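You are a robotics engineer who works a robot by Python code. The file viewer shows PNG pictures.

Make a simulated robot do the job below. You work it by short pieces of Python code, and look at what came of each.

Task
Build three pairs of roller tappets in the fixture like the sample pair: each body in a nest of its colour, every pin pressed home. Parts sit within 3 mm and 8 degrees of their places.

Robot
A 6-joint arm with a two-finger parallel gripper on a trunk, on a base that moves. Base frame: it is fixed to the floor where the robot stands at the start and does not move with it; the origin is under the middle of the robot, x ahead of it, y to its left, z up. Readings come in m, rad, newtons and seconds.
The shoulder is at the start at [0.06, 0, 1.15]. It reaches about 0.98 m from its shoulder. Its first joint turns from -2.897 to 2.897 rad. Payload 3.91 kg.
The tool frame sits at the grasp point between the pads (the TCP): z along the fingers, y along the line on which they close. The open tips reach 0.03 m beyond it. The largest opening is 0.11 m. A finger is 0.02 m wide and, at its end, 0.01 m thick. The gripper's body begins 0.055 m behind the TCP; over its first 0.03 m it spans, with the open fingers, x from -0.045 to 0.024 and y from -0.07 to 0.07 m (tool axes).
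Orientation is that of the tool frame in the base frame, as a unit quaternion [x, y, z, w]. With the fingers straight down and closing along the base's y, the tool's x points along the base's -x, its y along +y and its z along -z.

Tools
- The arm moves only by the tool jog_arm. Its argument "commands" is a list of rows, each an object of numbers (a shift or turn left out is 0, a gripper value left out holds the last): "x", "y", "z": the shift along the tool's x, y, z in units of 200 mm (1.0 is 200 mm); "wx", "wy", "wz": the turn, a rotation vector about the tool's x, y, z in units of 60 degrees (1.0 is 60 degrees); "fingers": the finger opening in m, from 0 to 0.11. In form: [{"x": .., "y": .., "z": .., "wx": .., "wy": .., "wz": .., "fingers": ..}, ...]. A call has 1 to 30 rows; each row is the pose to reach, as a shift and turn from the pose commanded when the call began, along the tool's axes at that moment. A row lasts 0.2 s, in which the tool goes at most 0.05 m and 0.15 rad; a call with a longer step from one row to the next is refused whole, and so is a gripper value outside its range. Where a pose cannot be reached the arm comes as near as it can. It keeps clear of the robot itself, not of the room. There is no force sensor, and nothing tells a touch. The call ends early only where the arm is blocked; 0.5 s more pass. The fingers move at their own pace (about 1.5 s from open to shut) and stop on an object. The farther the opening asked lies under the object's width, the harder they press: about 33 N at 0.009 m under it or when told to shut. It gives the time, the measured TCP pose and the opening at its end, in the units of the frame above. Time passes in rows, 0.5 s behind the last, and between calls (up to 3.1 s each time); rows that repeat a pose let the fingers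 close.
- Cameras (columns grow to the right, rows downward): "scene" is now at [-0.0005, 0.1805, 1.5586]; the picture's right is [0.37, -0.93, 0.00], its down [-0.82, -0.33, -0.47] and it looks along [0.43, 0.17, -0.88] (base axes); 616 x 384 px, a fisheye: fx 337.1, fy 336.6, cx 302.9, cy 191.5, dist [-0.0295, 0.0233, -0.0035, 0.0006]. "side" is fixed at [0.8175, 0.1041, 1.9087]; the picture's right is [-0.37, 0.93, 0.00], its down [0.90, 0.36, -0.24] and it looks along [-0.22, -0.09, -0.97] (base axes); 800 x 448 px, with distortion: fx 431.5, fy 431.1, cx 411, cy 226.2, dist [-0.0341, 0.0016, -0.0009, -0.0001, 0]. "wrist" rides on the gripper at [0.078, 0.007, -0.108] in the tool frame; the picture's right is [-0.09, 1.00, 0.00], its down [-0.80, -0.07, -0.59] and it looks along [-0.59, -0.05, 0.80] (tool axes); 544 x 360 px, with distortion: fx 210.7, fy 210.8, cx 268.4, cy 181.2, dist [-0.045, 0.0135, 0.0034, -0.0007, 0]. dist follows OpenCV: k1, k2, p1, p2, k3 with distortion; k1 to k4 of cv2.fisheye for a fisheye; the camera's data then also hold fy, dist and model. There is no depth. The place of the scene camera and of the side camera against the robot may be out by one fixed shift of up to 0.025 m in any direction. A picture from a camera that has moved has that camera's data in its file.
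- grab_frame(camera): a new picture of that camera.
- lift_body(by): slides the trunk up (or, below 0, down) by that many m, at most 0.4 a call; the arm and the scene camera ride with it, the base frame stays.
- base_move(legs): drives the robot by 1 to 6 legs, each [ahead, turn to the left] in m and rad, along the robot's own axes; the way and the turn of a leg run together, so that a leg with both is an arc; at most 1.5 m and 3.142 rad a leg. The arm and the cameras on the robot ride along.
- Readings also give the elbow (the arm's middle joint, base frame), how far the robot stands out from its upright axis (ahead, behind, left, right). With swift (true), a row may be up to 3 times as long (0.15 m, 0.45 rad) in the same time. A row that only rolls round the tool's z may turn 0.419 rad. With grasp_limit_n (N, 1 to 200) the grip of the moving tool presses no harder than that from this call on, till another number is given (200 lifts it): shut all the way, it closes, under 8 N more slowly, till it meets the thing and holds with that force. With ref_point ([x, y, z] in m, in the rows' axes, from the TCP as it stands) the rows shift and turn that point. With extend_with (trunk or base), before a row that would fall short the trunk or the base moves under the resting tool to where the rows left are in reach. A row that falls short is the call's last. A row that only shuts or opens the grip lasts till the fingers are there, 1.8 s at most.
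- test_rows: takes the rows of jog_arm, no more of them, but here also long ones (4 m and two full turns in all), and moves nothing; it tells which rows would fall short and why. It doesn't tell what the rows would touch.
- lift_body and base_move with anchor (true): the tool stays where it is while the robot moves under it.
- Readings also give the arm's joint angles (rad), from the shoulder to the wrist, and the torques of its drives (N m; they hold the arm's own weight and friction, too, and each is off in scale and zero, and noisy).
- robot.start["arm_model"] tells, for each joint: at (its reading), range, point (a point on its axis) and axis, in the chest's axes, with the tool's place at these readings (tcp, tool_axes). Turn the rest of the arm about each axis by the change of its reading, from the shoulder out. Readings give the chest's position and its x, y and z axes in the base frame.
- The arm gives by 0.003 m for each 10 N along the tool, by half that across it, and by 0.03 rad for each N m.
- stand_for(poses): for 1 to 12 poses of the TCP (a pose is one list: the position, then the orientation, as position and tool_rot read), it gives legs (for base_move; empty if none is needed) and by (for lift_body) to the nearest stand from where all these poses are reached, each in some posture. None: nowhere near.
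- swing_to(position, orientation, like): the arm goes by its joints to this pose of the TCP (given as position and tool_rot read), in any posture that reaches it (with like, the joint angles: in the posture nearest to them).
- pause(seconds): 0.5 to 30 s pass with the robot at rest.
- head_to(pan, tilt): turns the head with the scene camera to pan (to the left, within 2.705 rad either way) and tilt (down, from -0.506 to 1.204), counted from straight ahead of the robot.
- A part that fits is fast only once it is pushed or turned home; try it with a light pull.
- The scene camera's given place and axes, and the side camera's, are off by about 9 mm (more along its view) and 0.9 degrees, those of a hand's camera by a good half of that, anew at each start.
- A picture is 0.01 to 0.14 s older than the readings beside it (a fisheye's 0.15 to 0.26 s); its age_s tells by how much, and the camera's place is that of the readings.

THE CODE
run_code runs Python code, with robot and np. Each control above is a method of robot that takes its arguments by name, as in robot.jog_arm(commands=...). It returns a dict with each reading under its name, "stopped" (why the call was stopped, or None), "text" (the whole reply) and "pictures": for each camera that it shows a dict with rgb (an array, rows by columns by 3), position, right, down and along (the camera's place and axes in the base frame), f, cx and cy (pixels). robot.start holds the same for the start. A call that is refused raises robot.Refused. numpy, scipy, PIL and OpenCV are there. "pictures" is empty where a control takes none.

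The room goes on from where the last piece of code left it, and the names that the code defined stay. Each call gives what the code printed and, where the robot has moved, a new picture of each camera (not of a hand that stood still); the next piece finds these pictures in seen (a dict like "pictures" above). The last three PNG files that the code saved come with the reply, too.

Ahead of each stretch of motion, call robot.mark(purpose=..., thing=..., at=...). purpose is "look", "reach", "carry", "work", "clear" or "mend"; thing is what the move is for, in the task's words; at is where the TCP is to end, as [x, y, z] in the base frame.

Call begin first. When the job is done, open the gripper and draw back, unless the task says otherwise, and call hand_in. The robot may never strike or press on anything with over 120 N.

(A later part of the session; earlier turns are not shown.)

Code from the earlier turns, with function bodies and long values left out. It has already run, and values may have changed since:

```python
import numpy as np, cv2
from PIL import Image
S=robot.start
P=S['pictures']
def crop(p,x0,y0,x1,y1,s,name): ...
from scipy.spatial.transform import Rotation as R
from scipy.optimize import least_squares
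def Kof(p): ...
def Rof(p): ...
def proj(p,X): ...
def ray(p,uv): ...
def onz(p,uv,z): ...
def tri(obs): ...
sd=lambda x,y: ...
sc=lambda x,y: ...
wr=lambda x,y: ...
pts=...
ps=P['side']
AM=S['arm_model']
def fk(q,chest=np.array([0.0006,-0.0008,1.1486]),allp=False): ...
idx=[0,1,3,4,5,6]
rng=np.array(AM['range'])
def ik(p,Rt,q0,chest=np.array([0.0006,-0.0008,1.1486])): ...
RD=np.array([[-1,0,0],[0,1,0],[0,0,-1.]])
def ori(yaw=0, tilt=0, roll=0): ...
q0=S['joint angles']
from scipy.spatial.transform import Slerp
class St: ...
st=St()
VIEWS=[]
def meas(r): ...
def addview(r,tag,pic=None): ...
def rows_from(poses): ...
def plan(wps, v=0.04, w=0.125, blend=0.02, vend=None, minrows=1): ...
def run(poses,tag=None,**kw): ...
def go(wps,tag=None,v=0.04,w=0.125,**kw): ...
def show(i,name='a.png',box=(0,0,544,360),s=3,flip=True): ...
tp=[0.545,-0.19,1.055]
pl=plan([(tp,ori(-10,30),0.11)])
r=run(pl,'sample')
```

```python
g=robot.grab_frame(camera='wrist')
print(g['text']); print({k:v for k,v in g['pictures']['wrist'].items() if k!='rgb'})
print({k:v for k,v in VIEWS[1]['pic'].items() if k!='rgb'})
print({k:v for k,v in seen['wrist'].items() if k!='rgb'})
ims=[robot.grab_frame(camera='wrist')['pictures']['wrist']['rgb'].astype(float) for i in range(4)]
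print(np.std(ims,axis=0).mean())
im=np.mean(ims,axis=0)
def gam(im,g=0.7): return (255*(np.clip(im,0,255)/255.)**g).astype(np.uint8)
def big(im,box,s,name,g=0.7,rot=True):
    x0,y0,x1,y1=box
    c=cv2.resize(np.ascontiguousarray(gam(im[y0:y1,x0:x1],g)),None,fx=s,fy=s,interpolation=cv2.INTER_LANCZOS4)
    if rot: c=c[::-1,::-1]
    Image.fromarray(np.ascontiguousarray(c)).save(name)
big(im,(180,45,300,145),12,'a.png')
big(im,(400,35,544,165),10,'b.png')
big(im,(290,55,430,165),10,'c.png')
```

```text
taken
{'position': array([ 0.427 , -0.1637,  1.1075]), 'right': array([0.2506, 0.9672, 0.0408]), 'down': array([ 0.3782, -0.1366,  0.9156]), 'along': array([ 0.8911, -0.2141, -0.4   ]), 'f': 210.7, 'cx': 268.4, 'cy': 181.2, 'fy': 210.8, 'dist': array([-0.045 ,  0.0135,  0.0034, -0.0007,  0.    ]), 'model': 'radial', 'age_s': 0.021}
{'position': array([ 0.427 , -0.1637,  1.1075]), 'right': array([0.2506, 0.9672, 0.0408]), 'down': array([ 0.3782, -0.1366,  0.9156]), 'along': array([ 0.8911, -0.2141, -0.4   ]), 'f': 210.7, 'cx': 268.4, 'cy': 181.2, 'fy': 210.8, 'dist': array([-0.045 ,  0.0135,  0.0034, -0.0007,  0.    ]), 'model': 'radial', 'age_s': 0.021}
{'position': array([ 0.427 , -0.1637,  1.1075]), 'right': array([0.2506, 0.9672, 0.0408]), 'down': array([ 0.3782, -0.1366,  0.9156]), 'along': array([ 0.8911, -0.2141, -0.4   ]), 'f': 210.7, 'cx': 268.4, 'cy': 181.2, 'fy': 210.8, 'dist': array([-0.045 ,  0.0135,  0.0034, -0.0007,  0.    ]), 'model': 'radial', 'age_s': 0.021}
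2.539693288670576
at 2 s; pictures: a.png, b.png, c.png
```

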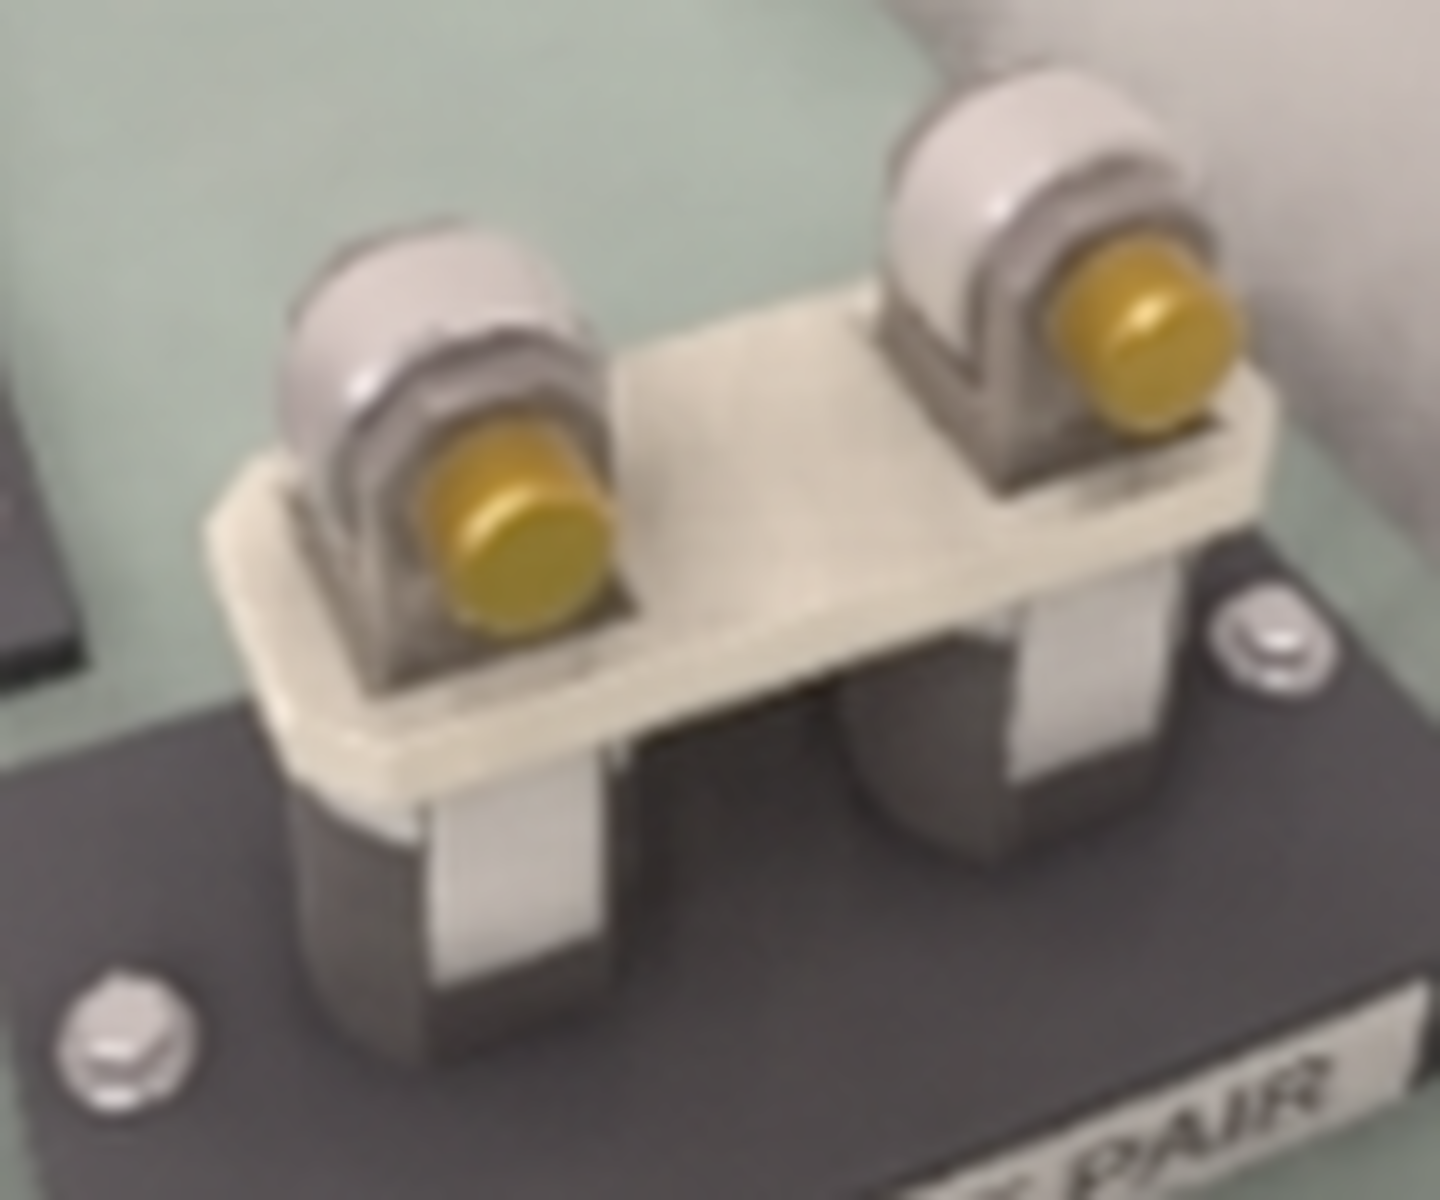

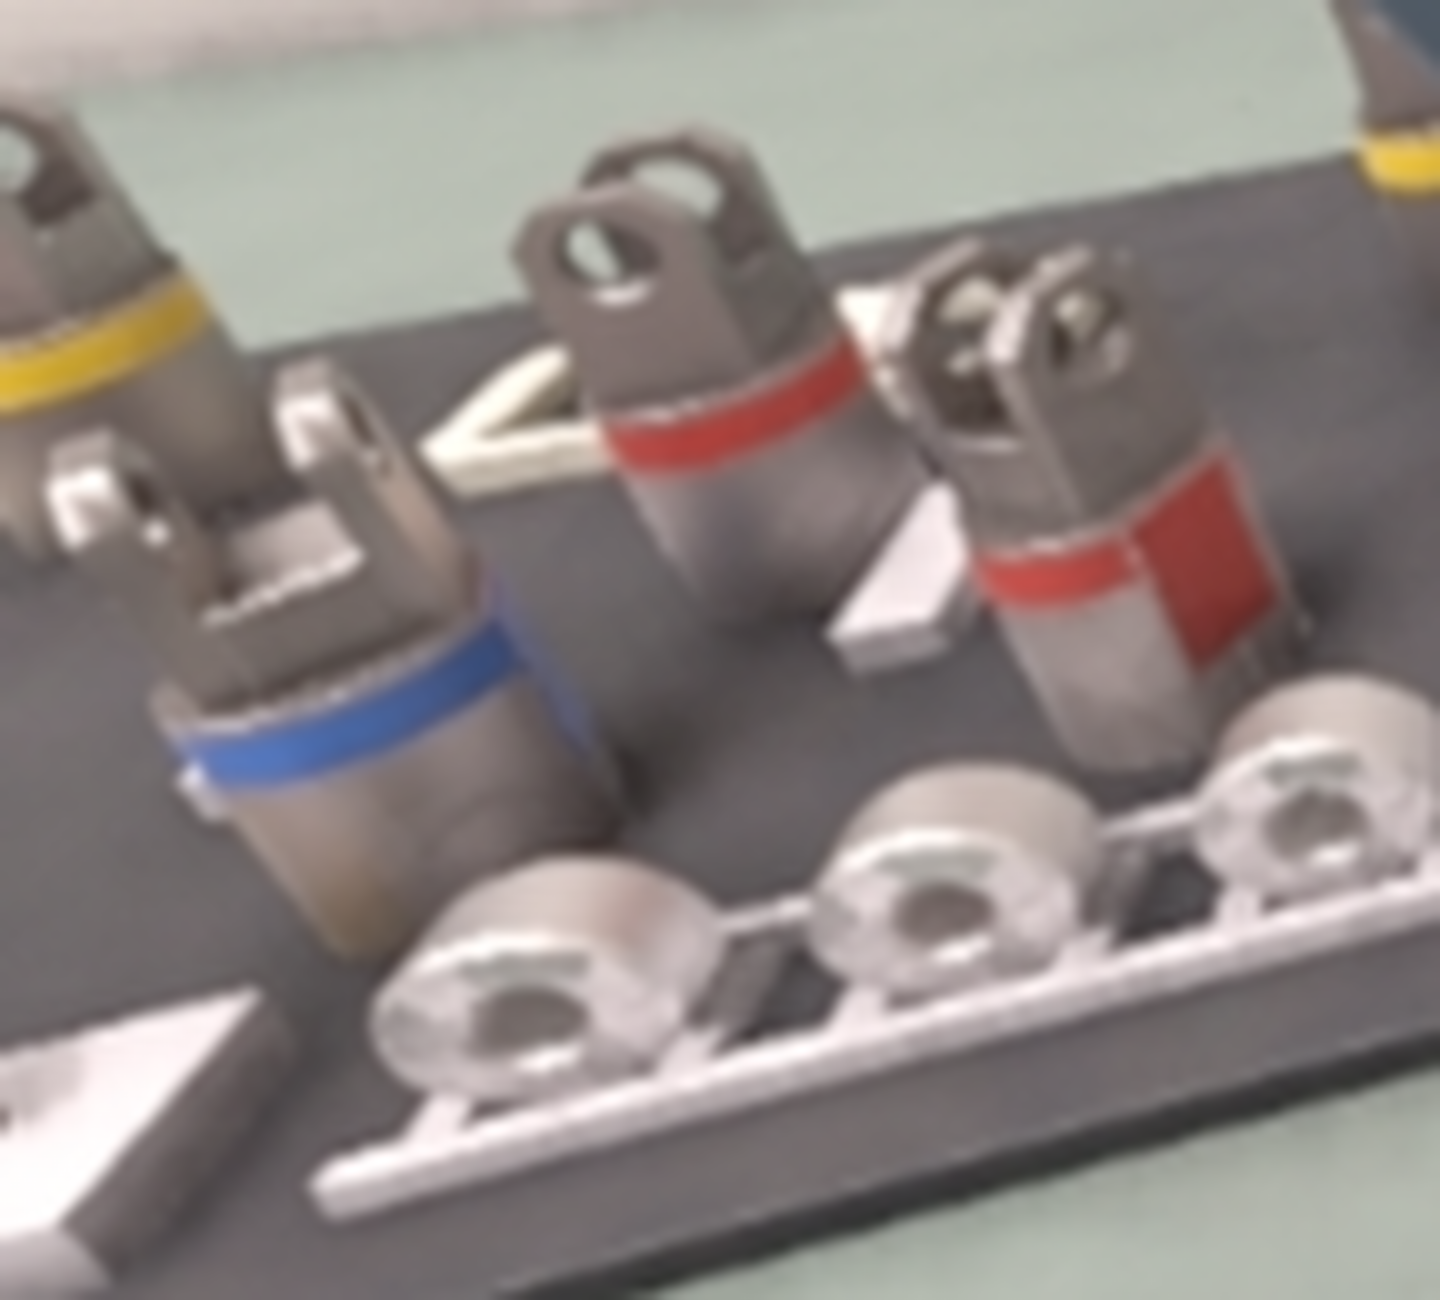

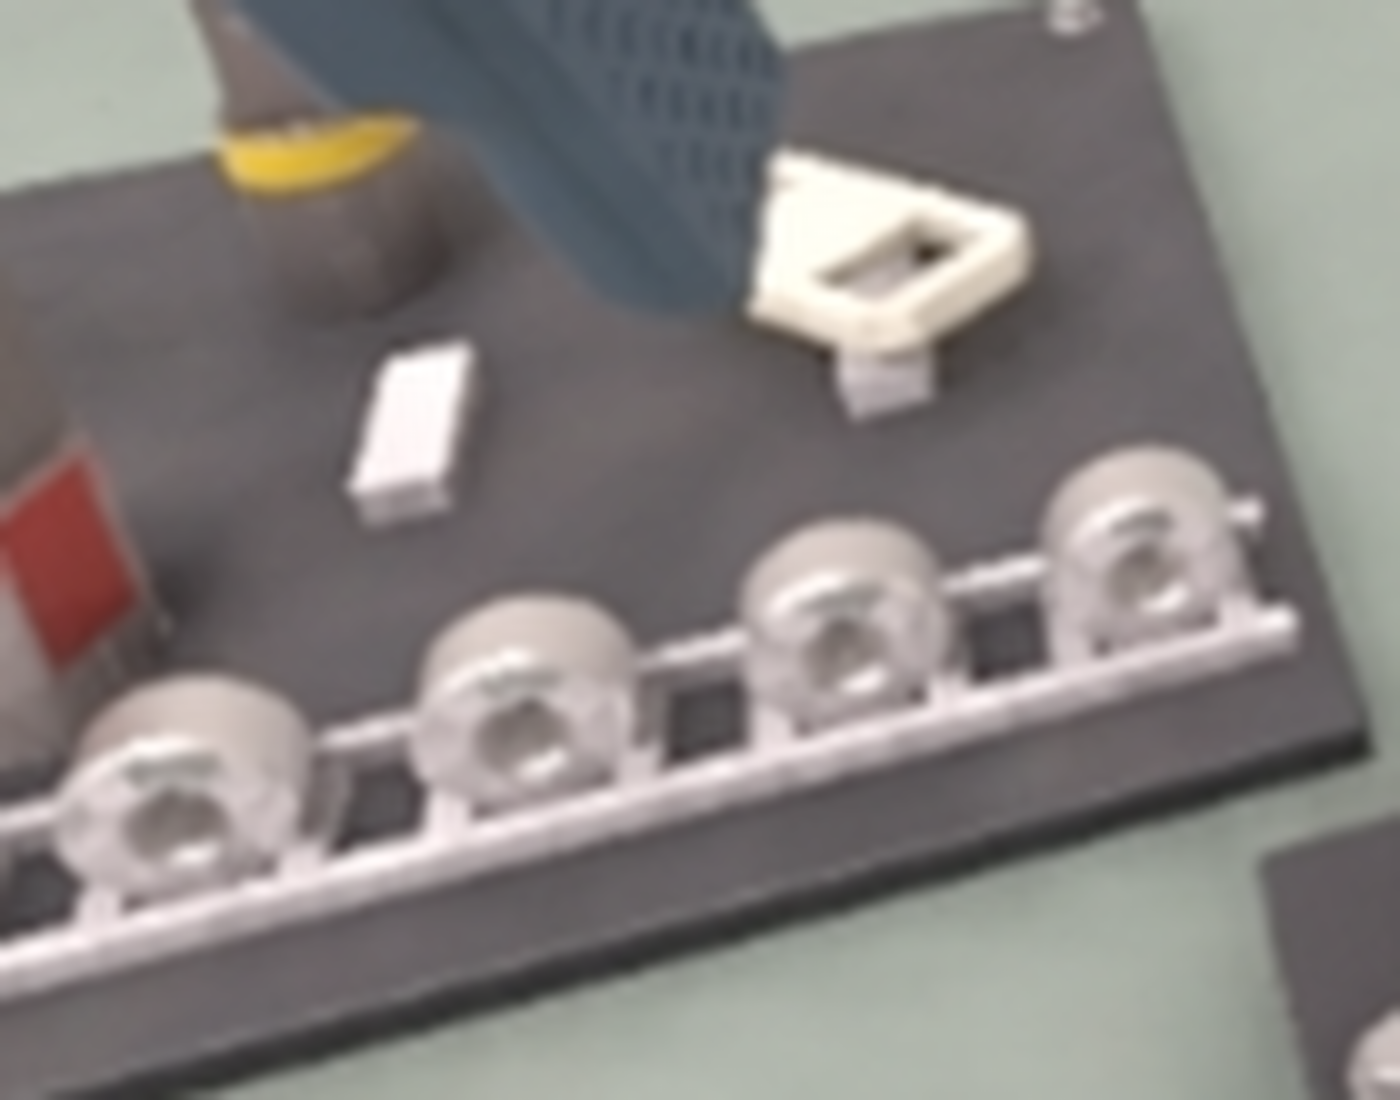

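```python
def avgpic(cam='wrist',n=4):
    ps=[robot.grab_frame(camera=cam)['pictures'][cam] for i in range(n)]
    p=dict(ps[-1]); p['rgb']=np.mean([q['rgb'].astype(np.float32) for q in ps],axis=0)
    return p
VIEWS[1]['pic']=avgpic()
def addview(r,tag,pic=None):
    pic=avgpic(n=3)
    p,Rm=meas(r)
    VIEWS.append(dict(tag=tag,pic=pic,p=p,R=Rm,g=r['grip_width'],q=r['joint angles'],cp=st.p.copy(),cR=st.R.copy(),tau=r['joint torques']))
    return len(VIEWS)-1
SIDE0=avgpic('side',6); SCENE0=avgpic('scene',6)
tp=[0.615,0.01,1.06]
robot.mark(purpose='reach',thing='red tappet body',at=tp)
r=go([(tp,ori(4,0),0.11)],'over nests')
print(r['joint angles'], fk(r['joint angles'])[0])
big(VIEWS[-1]['pic']['rgb'],(0,0,544,240),3,'a.png')
```

```text
over nests 2 t 4.0 pos [0.6138 0.0084 1.0601] err mm [-1.2 -1.6  0.1] rot err deg [-0.23  0.11  0.01] grip 0.11 tau [0.93, -19.36, 0.1, -6.84, 0.12, -0.22, -0.05]
[-0.016, 0.557, 0.0, 1.696, -0.003, 0.89, -0.051] [0.6147 0.0076 1.0594]
at 4 s; pictures: scene, wrist, side, a.png
```

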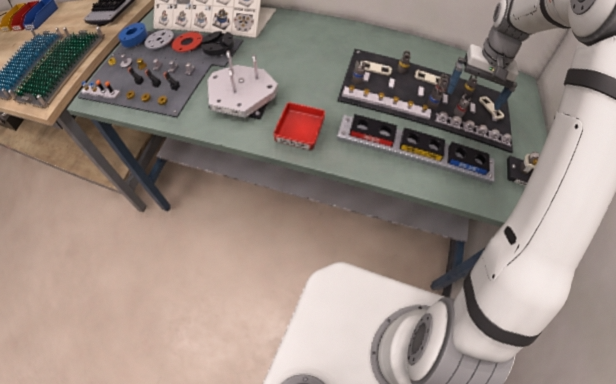

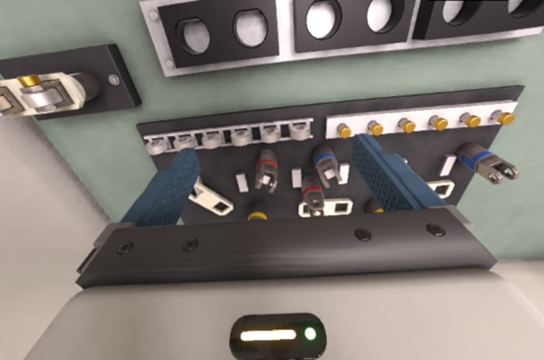

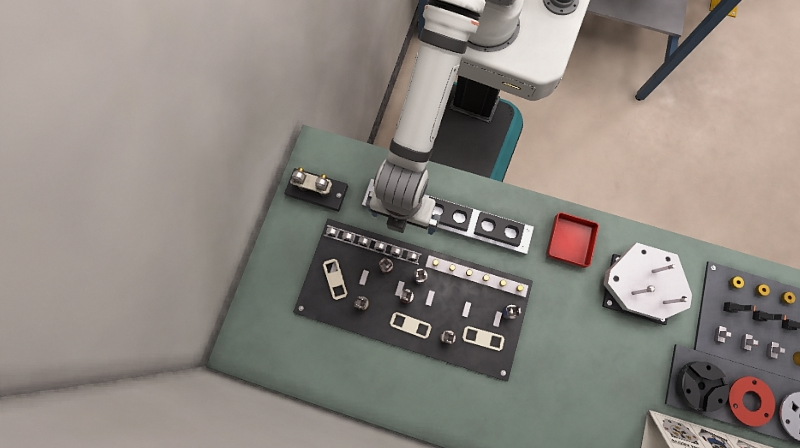

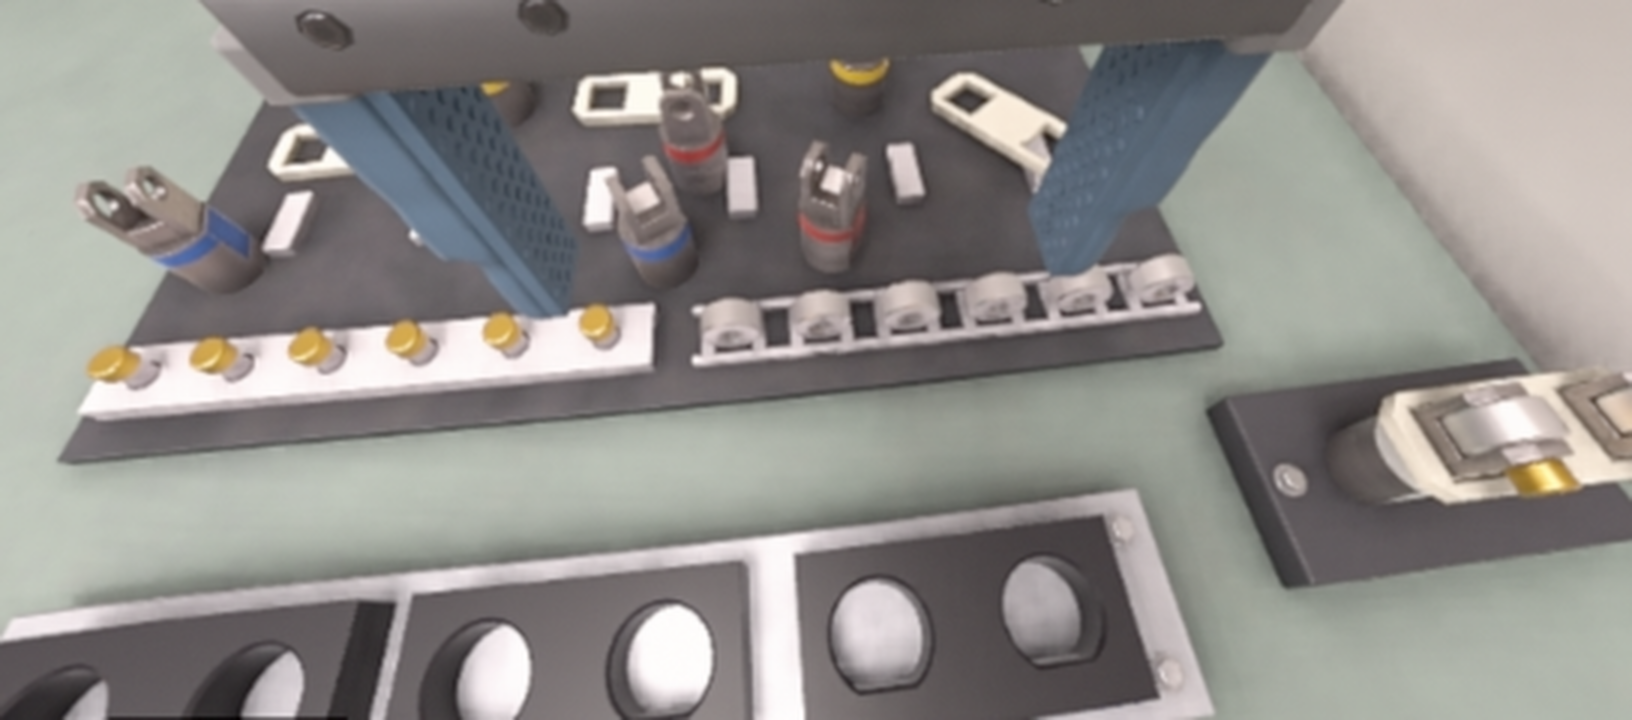

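```python
import time
# nominal hand-eye
HE=[]
for V in VIEWS:
    HE.append((V['R'].T@(V['pic']['position']-V['p']), V['R'].T@Rof(V['pic'])))
    print(HE[-1][0],R.from_matrix(HE[-1][1]).as_rotvec())
HEp=np.mean([h[0] for h in HE],axis=0); HER=R.from_matrix([h[1] for h in HE]).mean().as_matrix()
print(HEp,HER)
def mkcam(base,pos,Rm):
    c=dict(base); c['position']=pos; c['right'],c['down'],c['along']=Rm.T; return c
def rv(x): return cv2.Rodrigues(np.array(x,float))[0]
def wcam(i,he=np.zeros(6),d=np.zeros(6)):
    V=VIEWS[i]; Rt=rv(d[3:])@V['R']; p=V['p']+d[:3]
    return mkcam(V['pic'],p+Rt@(HEp+he[:3]),Rt@rv(he[3:])@HER)
def fcam(base,d): return mkcam(base,base['position']+d[:3],rv(d[3:])@Rof(base))
v1=lambda x,y:((x+.5)/3-.5,(y+.5)/3-.5)
v2=lambda x,y:(544-(x+.5)/3-.5,240-(y+.5)/3-.5)
OB={'fb2':{1:v1(1085,74),2:v2(1122,527),0:wr(531,329),'side':sd(490,259),'scene':sc(996,758)},
'fb1':{2:v2(1169,673),0:wr(531,246),'side':sd(521,174),'scene':sc(994,838)},
'fb3':{0:wr(1506,110),'side':sd(1289,400),'scene':sc(110,585)},
'fpc':{1:v1(1047,120),2:v2(1135,490),0:wr(505,355)},
'bbc':{1:v1(1154,113),2:v2(1103,516),0:wr(578,360)},
'sbL':{1:v1(868,173),2:v2(1290,480),0:wr(371,369),'side':sd(343,225),'scene':sc(1131,786)},
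'sbc':{1:v1(912,236),2:v2(1226,399),0:wr(394,423)},
'trR':{1:v1(881,279),2:v2(1222,343),0:wr(364,452),'side':sd(288,343)},
'trL':{2:v2(58,459),0:wr(1438,308),'side':sd(1313,652)},
'p1':{2:v2(110,364),0:wr(1393,402),'side':sd(1249,690),'scene':sc(160,316)},
'p2':{2:v2(209,354),0:wr(1301,414),'side':sd(1164,663),'scene':sc(249,338)},
'p3':{2:v2(308,346),0:wr(1211,426),'side':sd(1080,637),'scene':sc(338,360)},
'p4':{2:v2(404,337),0:wr(1124,437),'side':sd(995,612),'scene':sc(426,383)},
'p5':{2:v2(500,328),'side':sd(911,587),'scene':sc(513,408)},
'p6':{2:v2(596,320),'side':sd(827,562),'scene':sc(600,435)},
'tbR':{1:v1(966,490),'side':sd(156,792),'scene':sc(1072,362)},
'tbL':{0:wr(1220,616),'side':sd(1166,1113),'scene':sc(197,101)},
'rib':{1:v1(1166,368),2:v2(905,170),'side':sd(470,637),'scene':sc(886,432)},
}
names=list(OB)
def cams_of(x):
    C={i:wcam(i,x[:6],x[18+6*i:24+6*i]) for i in range(3)}
    C['side']=fcam(SIDE0,x[6:12]); C['scene']=fcam(SCENE0,x[12:18]); return C
x0=np.zeros(36); C=cams_of(x0)
X0=np.array([tri([(C[c],uv) for c,uv in OB[n].items()])[0] for n in names])
sig=np.r_[[.003]*3,[.006]*3,[.015]*3,[.01]*3,[.015]*3,[.01]*3,([.0007]*3+[.002]*3)*3]
def res(x):
    C=cams_of(x); X=x[36:].reshape(-1,3); r=[]
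    for n,Xi in zip(names,X):
        for c,uv in OB[n].items(): r.append((proj(C[c],Xi)[0]-uv)/0.4)
    return np.r_[np.concatenate(r),x[:36]/sig]
s=least_squares(res,np.r_[x0,X0.ravel()],loss='soft_l1',x_scale=0.001)
print(s.x[:36].reshape(-1,6)); C=cams_of(s.x)
cov=np.linalg.inv(s.jac.T@s.jac); print(np.sqrt(np.diag(cov))[:6])
for n,Xi in zip(names,s.x[36:].reshape(-1,3)):
    print(n,Xi,{c:tuple(np.round(proj(C[c],Xi)[0]-uv,1).tolist()) for c,uv in OB[n].items()})
BA0=s.x.copy()
```

```text
[ 0.0782  0.0046 -0.1084] [-0.4823 -0.5249  1.5962]
[ 0.078   0.0076 -0.1089] [-0.4798 -0.5275  1.5982]
[ 0.0788  0.0059 -0.1082] [-0.484  -0.5262  1.5984]
[ 0.0783  0.0061 -0.1085] [[-0.0886 -0.8009 -0.5922]
 [ 0.9961 -0.0714 -0.0524]
 [-0.0004 -0.5945  0.8041]]
[[-0.0032  0.0004  0.0026 -0.0024  0.0001  0.0014]
 [-0.0034  0.0047 -0.0119  0.0029  0.0008  0.0068]
 [ 0.0047  0.003  -0.0152 -0.0005  0.0148 -0.0005]
 [-0.0003  0.     -0.0001  0.      0.0008  0.0015]
 [ 0.0002 -0.0001  0.0003  0.0002 -0.001  -0.0005]
 [ 0.      0.0001 -0.0002  0.0002  0.0002 -0.0009]]
[0.0028 0.0029 0.0024 0.0038 0.004  0.0032]
fb2 [ 0.5663 -0.1017  0.9011] {1: (-0.1, 0.1), 2: (0.4, -0.3), 0: (-0.3, 0.3), 'side': (-0.1, -0.7), 'scene': (-0.4, -0.4)}
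fb1 [ 0.5222 -0.1051  0.9019] {2: (0.2, 0.0), 0: (0.2, 0.2), 'side': (-0.4, -0.4), 'scene': (0.1, 0.4)}
fb3 [0.4896 0.2789 0.9033] {0: (-0.0, 0.1), 'side': (0.1, -0.1), 'scene': (-0.0, 0.1)}
fpc [ 0.5794 -0.1116  0.8997] {1: (0.1, 0.1), 2: (-0.0, 0.0), 0: (-0.2, -0.2)}
bbc [ 0.568  -0.0871  0.9237] {1: (0.1, -0.2), 2: (-0.1, 0.1), 0: (-0.3, 0.3)}
sbL [ 0.58   -0.1723  0.9029] {1: (-0.1, -0.0), 2: (-0.1, -0.0), 0: (0.1, -0.0), 'side': (0.1, 0.4), 'scene': (0.1, -0.1)}
sbc [ 0.6127 -0.1603  0.901 ] {1: (-0.1, 0.1), 2: (-0.0, 0.1), 0: (0.4, -0.7)}
trR [ 0.641  -0.1753  0.8905] {1: (0.2, -0.1), 2: (-0.2, 0.1), 0: (-0.6, -0.1), 'side': (0.4, 0.2)}
trL [0.5981 0.33   0.8898] {2: (0.2, -0.2), 0: (-0.2, 0.1), 'side': (-0.3, 0.6)}
p1 [0.6291 0.3023 0.9179] {2: (-0.0, 0.3), 0: (0.0, -0.1), 'side': (0.1, -0.4), 'scene': (-0.1, 0.1)}
p2 [0.6326 0.2624 0.9184] {2: (-0.2, 0.1), 0: (0.3, -0.1), 'side': (0.1, -0.1), 'scene': (-0.0, -0.1)}
p3 [0.6362 0.2226 0.918 ] {2: (-0.0, 0.1), 0: (0.2, -0.3), 'side': (-0.2, 0.0), 'scene': (0.0, 0.0)}
p4 [0.6399 0.1831 0.9181] {2: (-0.0, 0.0), 0: (0.1, -0.2), 'side': (-0.0, 0.0), 'scene': (0.1, -0.0)}
p5 [0.6437 0.1436 0.9178] {2: (-0.0, -0.1), 'side': (0.0, 0.1), 'scene': (0.1, -0.2)}
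p6 [0.6471 0.1038 0.9172] {2: (-0.1, -0.2), 'side': (0.0, 0.1), 'scene': (0.0, -0.4)}
tbR [ 0.8585 -0.1439  0.8902] {1: (0.1, 0.0), 'side': (-0.1, -0.0), 'scene': (-0.1, 0.1)}
tbL [0.8173 0.3345 0.8911] {0: (0.0, 0.1), 'side': (0.1, 0.0), 'scene': (0.1, 0.1)}
rib [ 0.7385 -0.0368  0.8969] {1: (-0.2, 0.3), 2: (0.2, -0.1), 'side': (0.2, -0.0), 'scene': (0.1, 0.2)}
at 4 s; pictures: none, as the robot has not moved
```

```python
def posecmp(V):
    Rc=Rof(V['pic']); Rt=Rc@HER.T; pc=V['pic']['position']-Rt@np.array([0.078,0.007,-0.108])
    pf,Rf=fk(V['q'])
    dg=lambda A:np.round(np.degrees(R.from_matrix(A@V['cR'].T).as_rotvec()),2)
    print(V['tag'],'| read',np.round((V['p']-V['cp'])*1e3,1),dg(V['R']),'| cam',np.round((pc-V['cp'])*1e3,1),dg(Rt),'| fk',np.round((pf-V['cp'])*1e3,1),dg(Rf))
for V in VIEWS: posecmp(V)
print(st.last['text'])
```

```text
start | read [0. 0. 0.] [ 0.    0.   -0.11] | cam [-0.3 -2.2  0.4] [ 0.03  0.03 -0.02] | fk [-0.5 -0.6 -1. ] [0.01 0.02 0.  ]
sample | read [ 0.8 -2.6 -2.7] [-0.17 -0.01 -0.02] | cam [ 0.4 -2.2 -2. ] [-0.22  0.04 -0.14] | fk [ 1.6 -2.2 -3.2] [-0.2  -0.01 -0.04]
over nests | read [-1.2 -1.6  0.1] [-0.23  0.11  0.01] | cam [-1.8 -2.6  0.3] [-0.15  0.04 -0.02] | fk [-0.3 -2.4 -0.6] [-0.13  0.08 -0.05]
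time: 4.0
position: [0.6138, 0.0084, 1.0601]
tool_rot: [-0.035, 0.999, -0.002, -0.001]
grip_width: 0.11
joint angles: [-0.016, 0.557, 0.0, 1.696, -0.003, 0.89, -0.051]
joint torques: [0.93, -19.36, 0.1, -6.84, 0.12, -0.22, -0.05]
elbow: [0.3021, 0.0053, 1.4711]
joints allow a turn about the tool's z of: [2.967, -2.967]
trunk travel left (down, up): [-0.575, 0.035]
robot x, y, heading: [-0.0003, -0.0028, 0.001]
stands out: [0.661, 0.26, 0.267, 0.263]
chest position: [0.0008, -0.0008, 1.1487]
chest axes: [[1.0, 0.0, -0.0002], [0.0, 1.0, 0.0], [0.0002, 0.0, 1.0]]
head pan, tilt: [0.382, 1.084]
at 4 s; pictures: none, as the robot has not moved
```

```python
from PIL import ImageDraw
def Rz(a): 
    c,s=np.cos(a),np.sin(a); return np.array([[c,-s,0],[s,c,0],[0,0,1.]])
def rect(cam,O,ex,ey,xr,yr,s=8,grid=10,g=0.7,name=None):
    # image right=ex, up=ey ; ranges in mm
    xs=np.arange(xr[0],xr[1],1/s)+.5/s; ys=np.arange(yr[1],yr[0],-1/s)-.5/s
    XX,YY=np.meshgrid(xs,ys)
    Pw=np.array(O)+XX.reshape(-1,1)*np.array(ex)/1e3+YY.reshape(-1,1)*np.array(ey)/1e3
    uv=proj(cam,Pw).reshape(*XX.shape,2).astype(np.float32)
    im=cv2.remap(cam['rgb'].astype(np.float32),uv[...,0],uv[...,1],cv2.INTER_CUBIC)
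    im=Image.fromarray(gam(im,g)); d=ImageDraw.Draw(im)
    for x in range(int(np.ceil(xr[0]/grid))*grid,int(xr[1])+1,grid):
        d.text(((x-xr[0])*s+2,0),str(x),fill=(255,255,0))
        for y in range(int(np.ceil(yr[0]/grid))*grid,int(yr[1])+1,grid):
            u,v=(x-xr[0])*s,(yr[1]-y)*s
            d.line([u-3,v,u+3,v],fill=(0,255,255)); d.line([u,v-3,u,v+3],fill=(0,255,255))
    for y in range(int(np.ceil(yr[0]/grid))*grid,int(yr[1])+1,grid): d.text((0,(yr[1]-y)*s),str(y),fill=(255,255,0))
    if name: im.save(name)
    return im
def stack(ims,name,horiz=True):
    W=sum(i.width for i in ims) if horiz else max(i.width for i in ims)
    H=max(i.height for i in ims) if horiz else sum(i.height for i in ims)
    o=Image.new('RGB',(W,H)); k=0
    for i in ims:
        o.paste(i,(k,0) if horiz else (0,k)); k+=i.width if horiz else i.height
    o.save(name)
a=np.radians(4.8); ex=Rz(a)[:,0]; ey=Rz(a)[:,1]; ez=np.array([0,0,1.])
O=np.array([0.528,0.088,0.9237])
stack([rect(C[2],O,-ey,ex,(-210,220),(-45,45),4),rect(C[0],O,-ey,ex,(-210,220),(-45,45),4),rect(C['side'],O,-ey,ex,(-210,220),(-45,45),4)],'a.png',False)
O=np.array([0.66,0.08,0.90])
stack([rect(C[2],O,-ey,ex,(-260,260),(-50,130),3,20),rect(C['side'],O,-ey,ex,(-260,260),(-50,200),3,20)],'b.png',False)
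# sample points
va=lambda x,y:(300-(x+.5)/12-.5,145-(y+.5)/12-.5)
for n,u1,u2 in [('headL',va(532,565),v2(1545,490)),('holeFL',va(378,698),v2(1462,478)),('rollertop',va(440,280),v2(1515,420))]:
    print(n,tri([(C[1],u1),(C[2],u2)]))
big(VIEWS[2]['pic']['rgb'],(0,40,150,130),10,'c.png')
```

```text
headL (array([ 0.565 , -0.2056,  0.9639]), [array([ 0.1, -0.2]), array([-0.2,  0.2])])
holeFL (array([ 0.5703, -0.195 ,  0.9497]), [array([-0.4,  1.1]), array([ 0.7, -0.8])])
rollertop (array([ 0.5844, -0.2034,  0.973 ]), [array([ 1. , -2.5]), array([-2.3,  1.9])])
at 4 s; pictures: a.png, b.png, c.png
```

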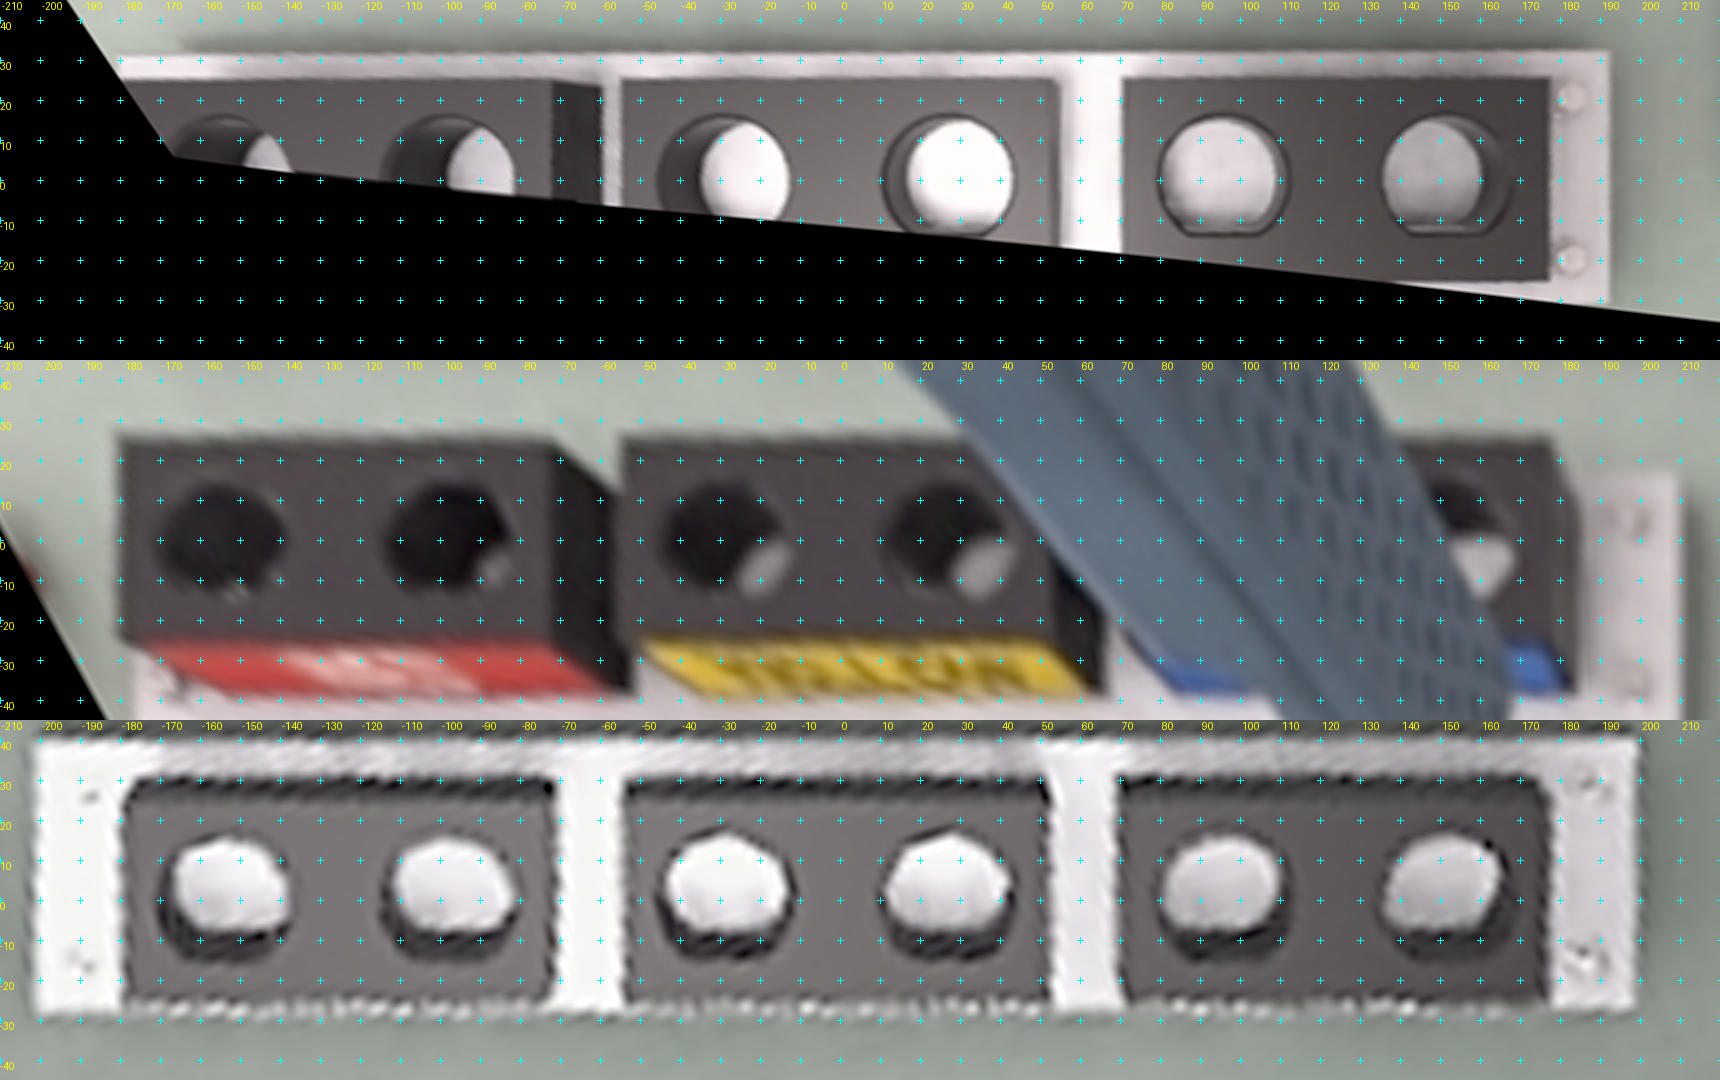

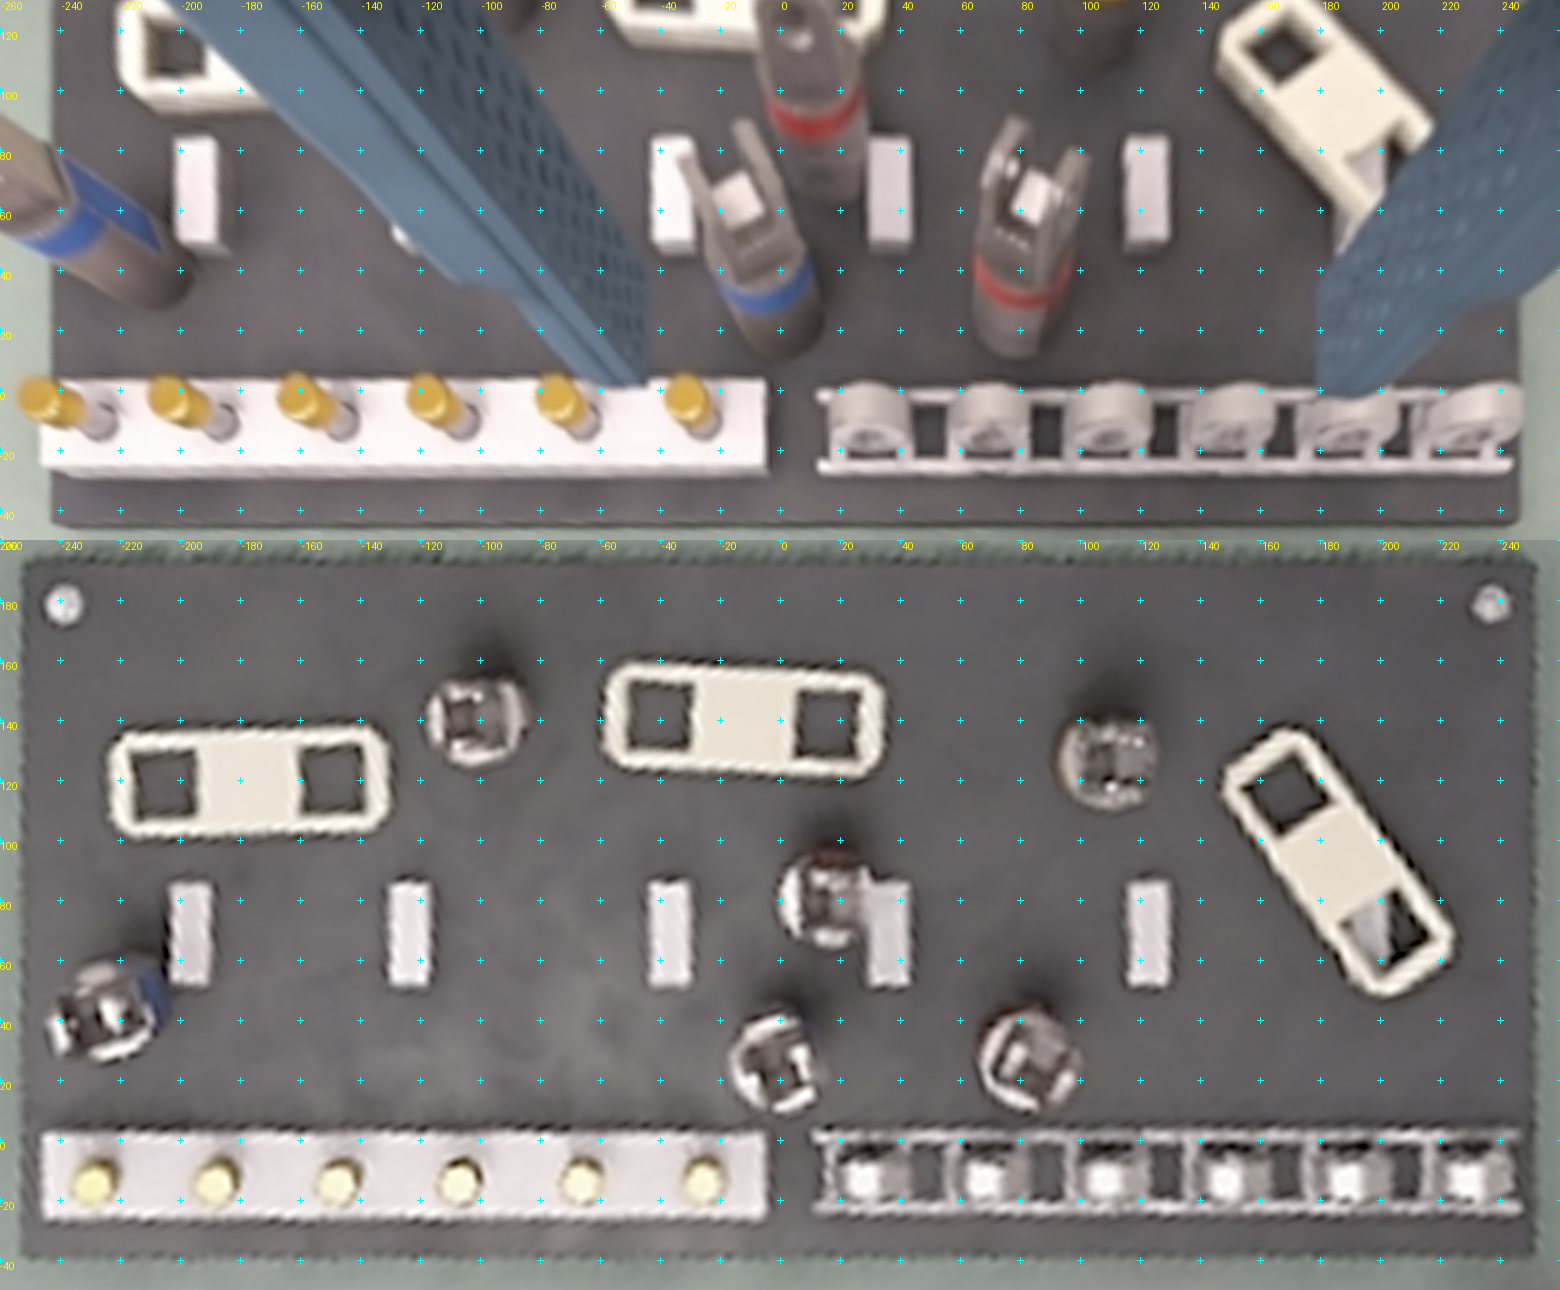

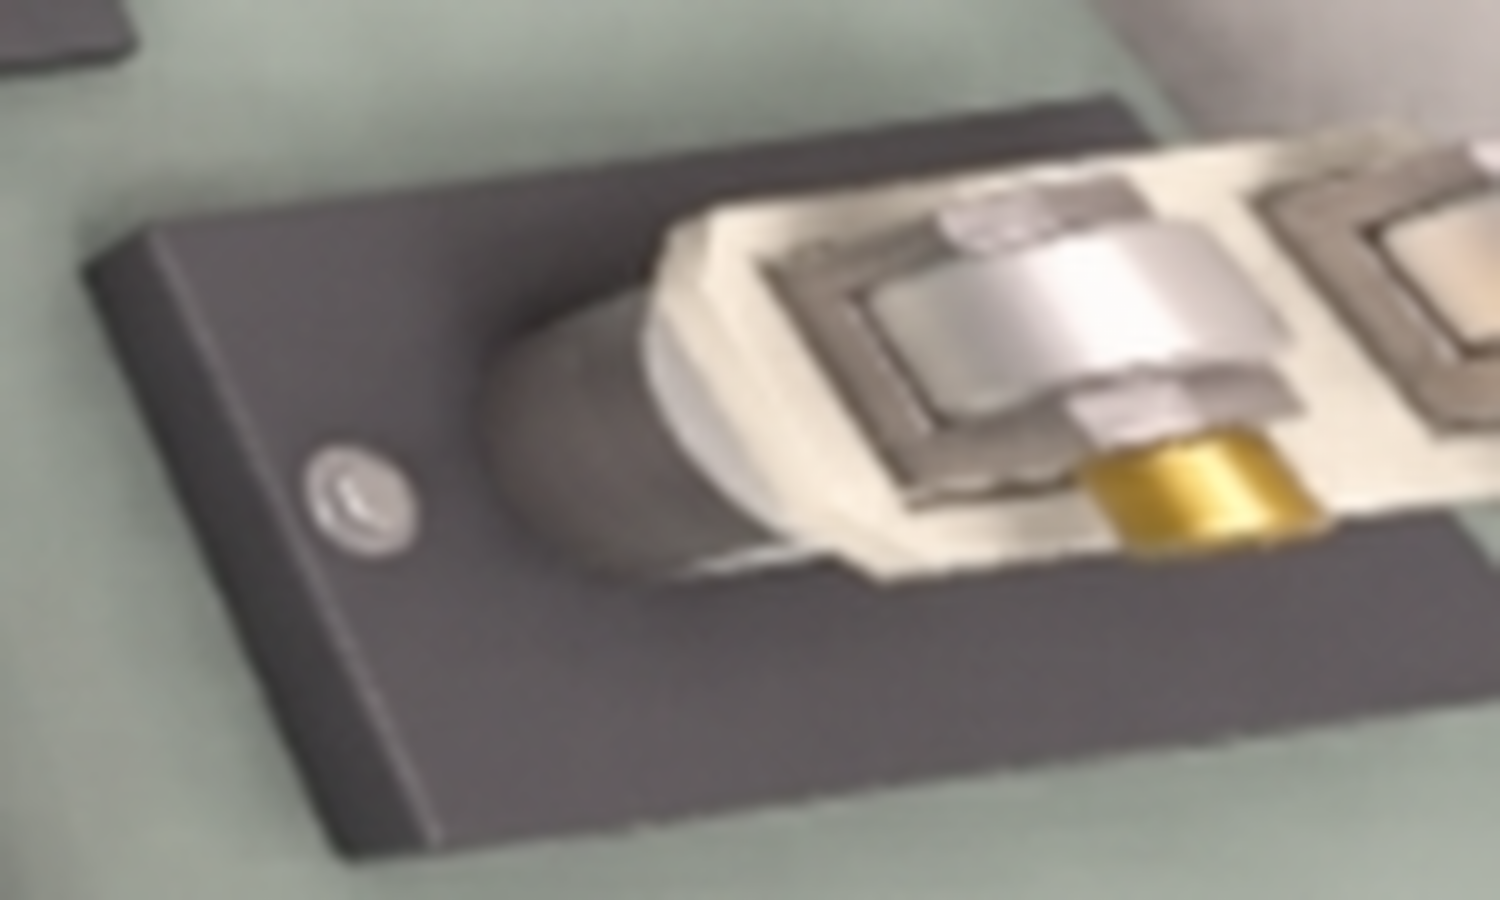

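```python
def toolcam(he,base=None): return mkcam(base or VIEWS[2]['pic'],HEp+he[:3],rv(he[3:])@HER)
for he in (np.zeros(6),BA0[:6]):
    print(proj(toolcam(he),[[.01,-.055,.03],[-.01,-.055,.03],[.01,.055,.03],[-.01,.055,.03],[.01,-.065,.03],[.01,.065,.03]]).round(1).tolist())
def gridcrop(im,box,s,g=0.6,step=5):
    x0,y0,x1,y1=box
    c=cv2.resize(np.ascontiguousarray(gam(im[y0:y1,x0:x1],g)),None,fx=s,fy=s,interpolation=cv2.INTER_CUBIC)
    I=Image.fromarray(c); d=ImageDraw.Draw(I)
    for x in range(-(-x0//step)*step,x1,step):
        if x%(2*step)==0: d.text(((x-x0+.5)*s,0),str(x),fill=(255,255,0))
        for y in range(-(-y0//step)*step,y1,step):
            u,v=(x-x0+.5)*s,(y-y0+.5)*s; d.ellipse([u-1,v-1,u+1,v+1],fill=(255,0,0))
    for y in range(-(-y0//step)*step,y1,step): d.text((0,(y-y0+.5)*s),str(y),fill=(255,255,0))
    return I
stack([gridcrop(VIEWS[1]['pic']['rgb'],(115,135,215,235),9),gridcrop(VIEWS[0]['pic']['rgb'],(345,120,455,220),9)],'a.png')
```

```text
[[194.4, 149.9], [201.7, 172.2], [344.9, 137.8], [341.8, 161.7], [181.4, 151.1], [359.0, 136.8]]
[[191.2, 148.0], [199.0, 171.0], [345.7, 135.1], [342.5, 159.8], [177.9, 149.2], [360.1, 134.1]]
at 4 s; pictures: a.png
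```

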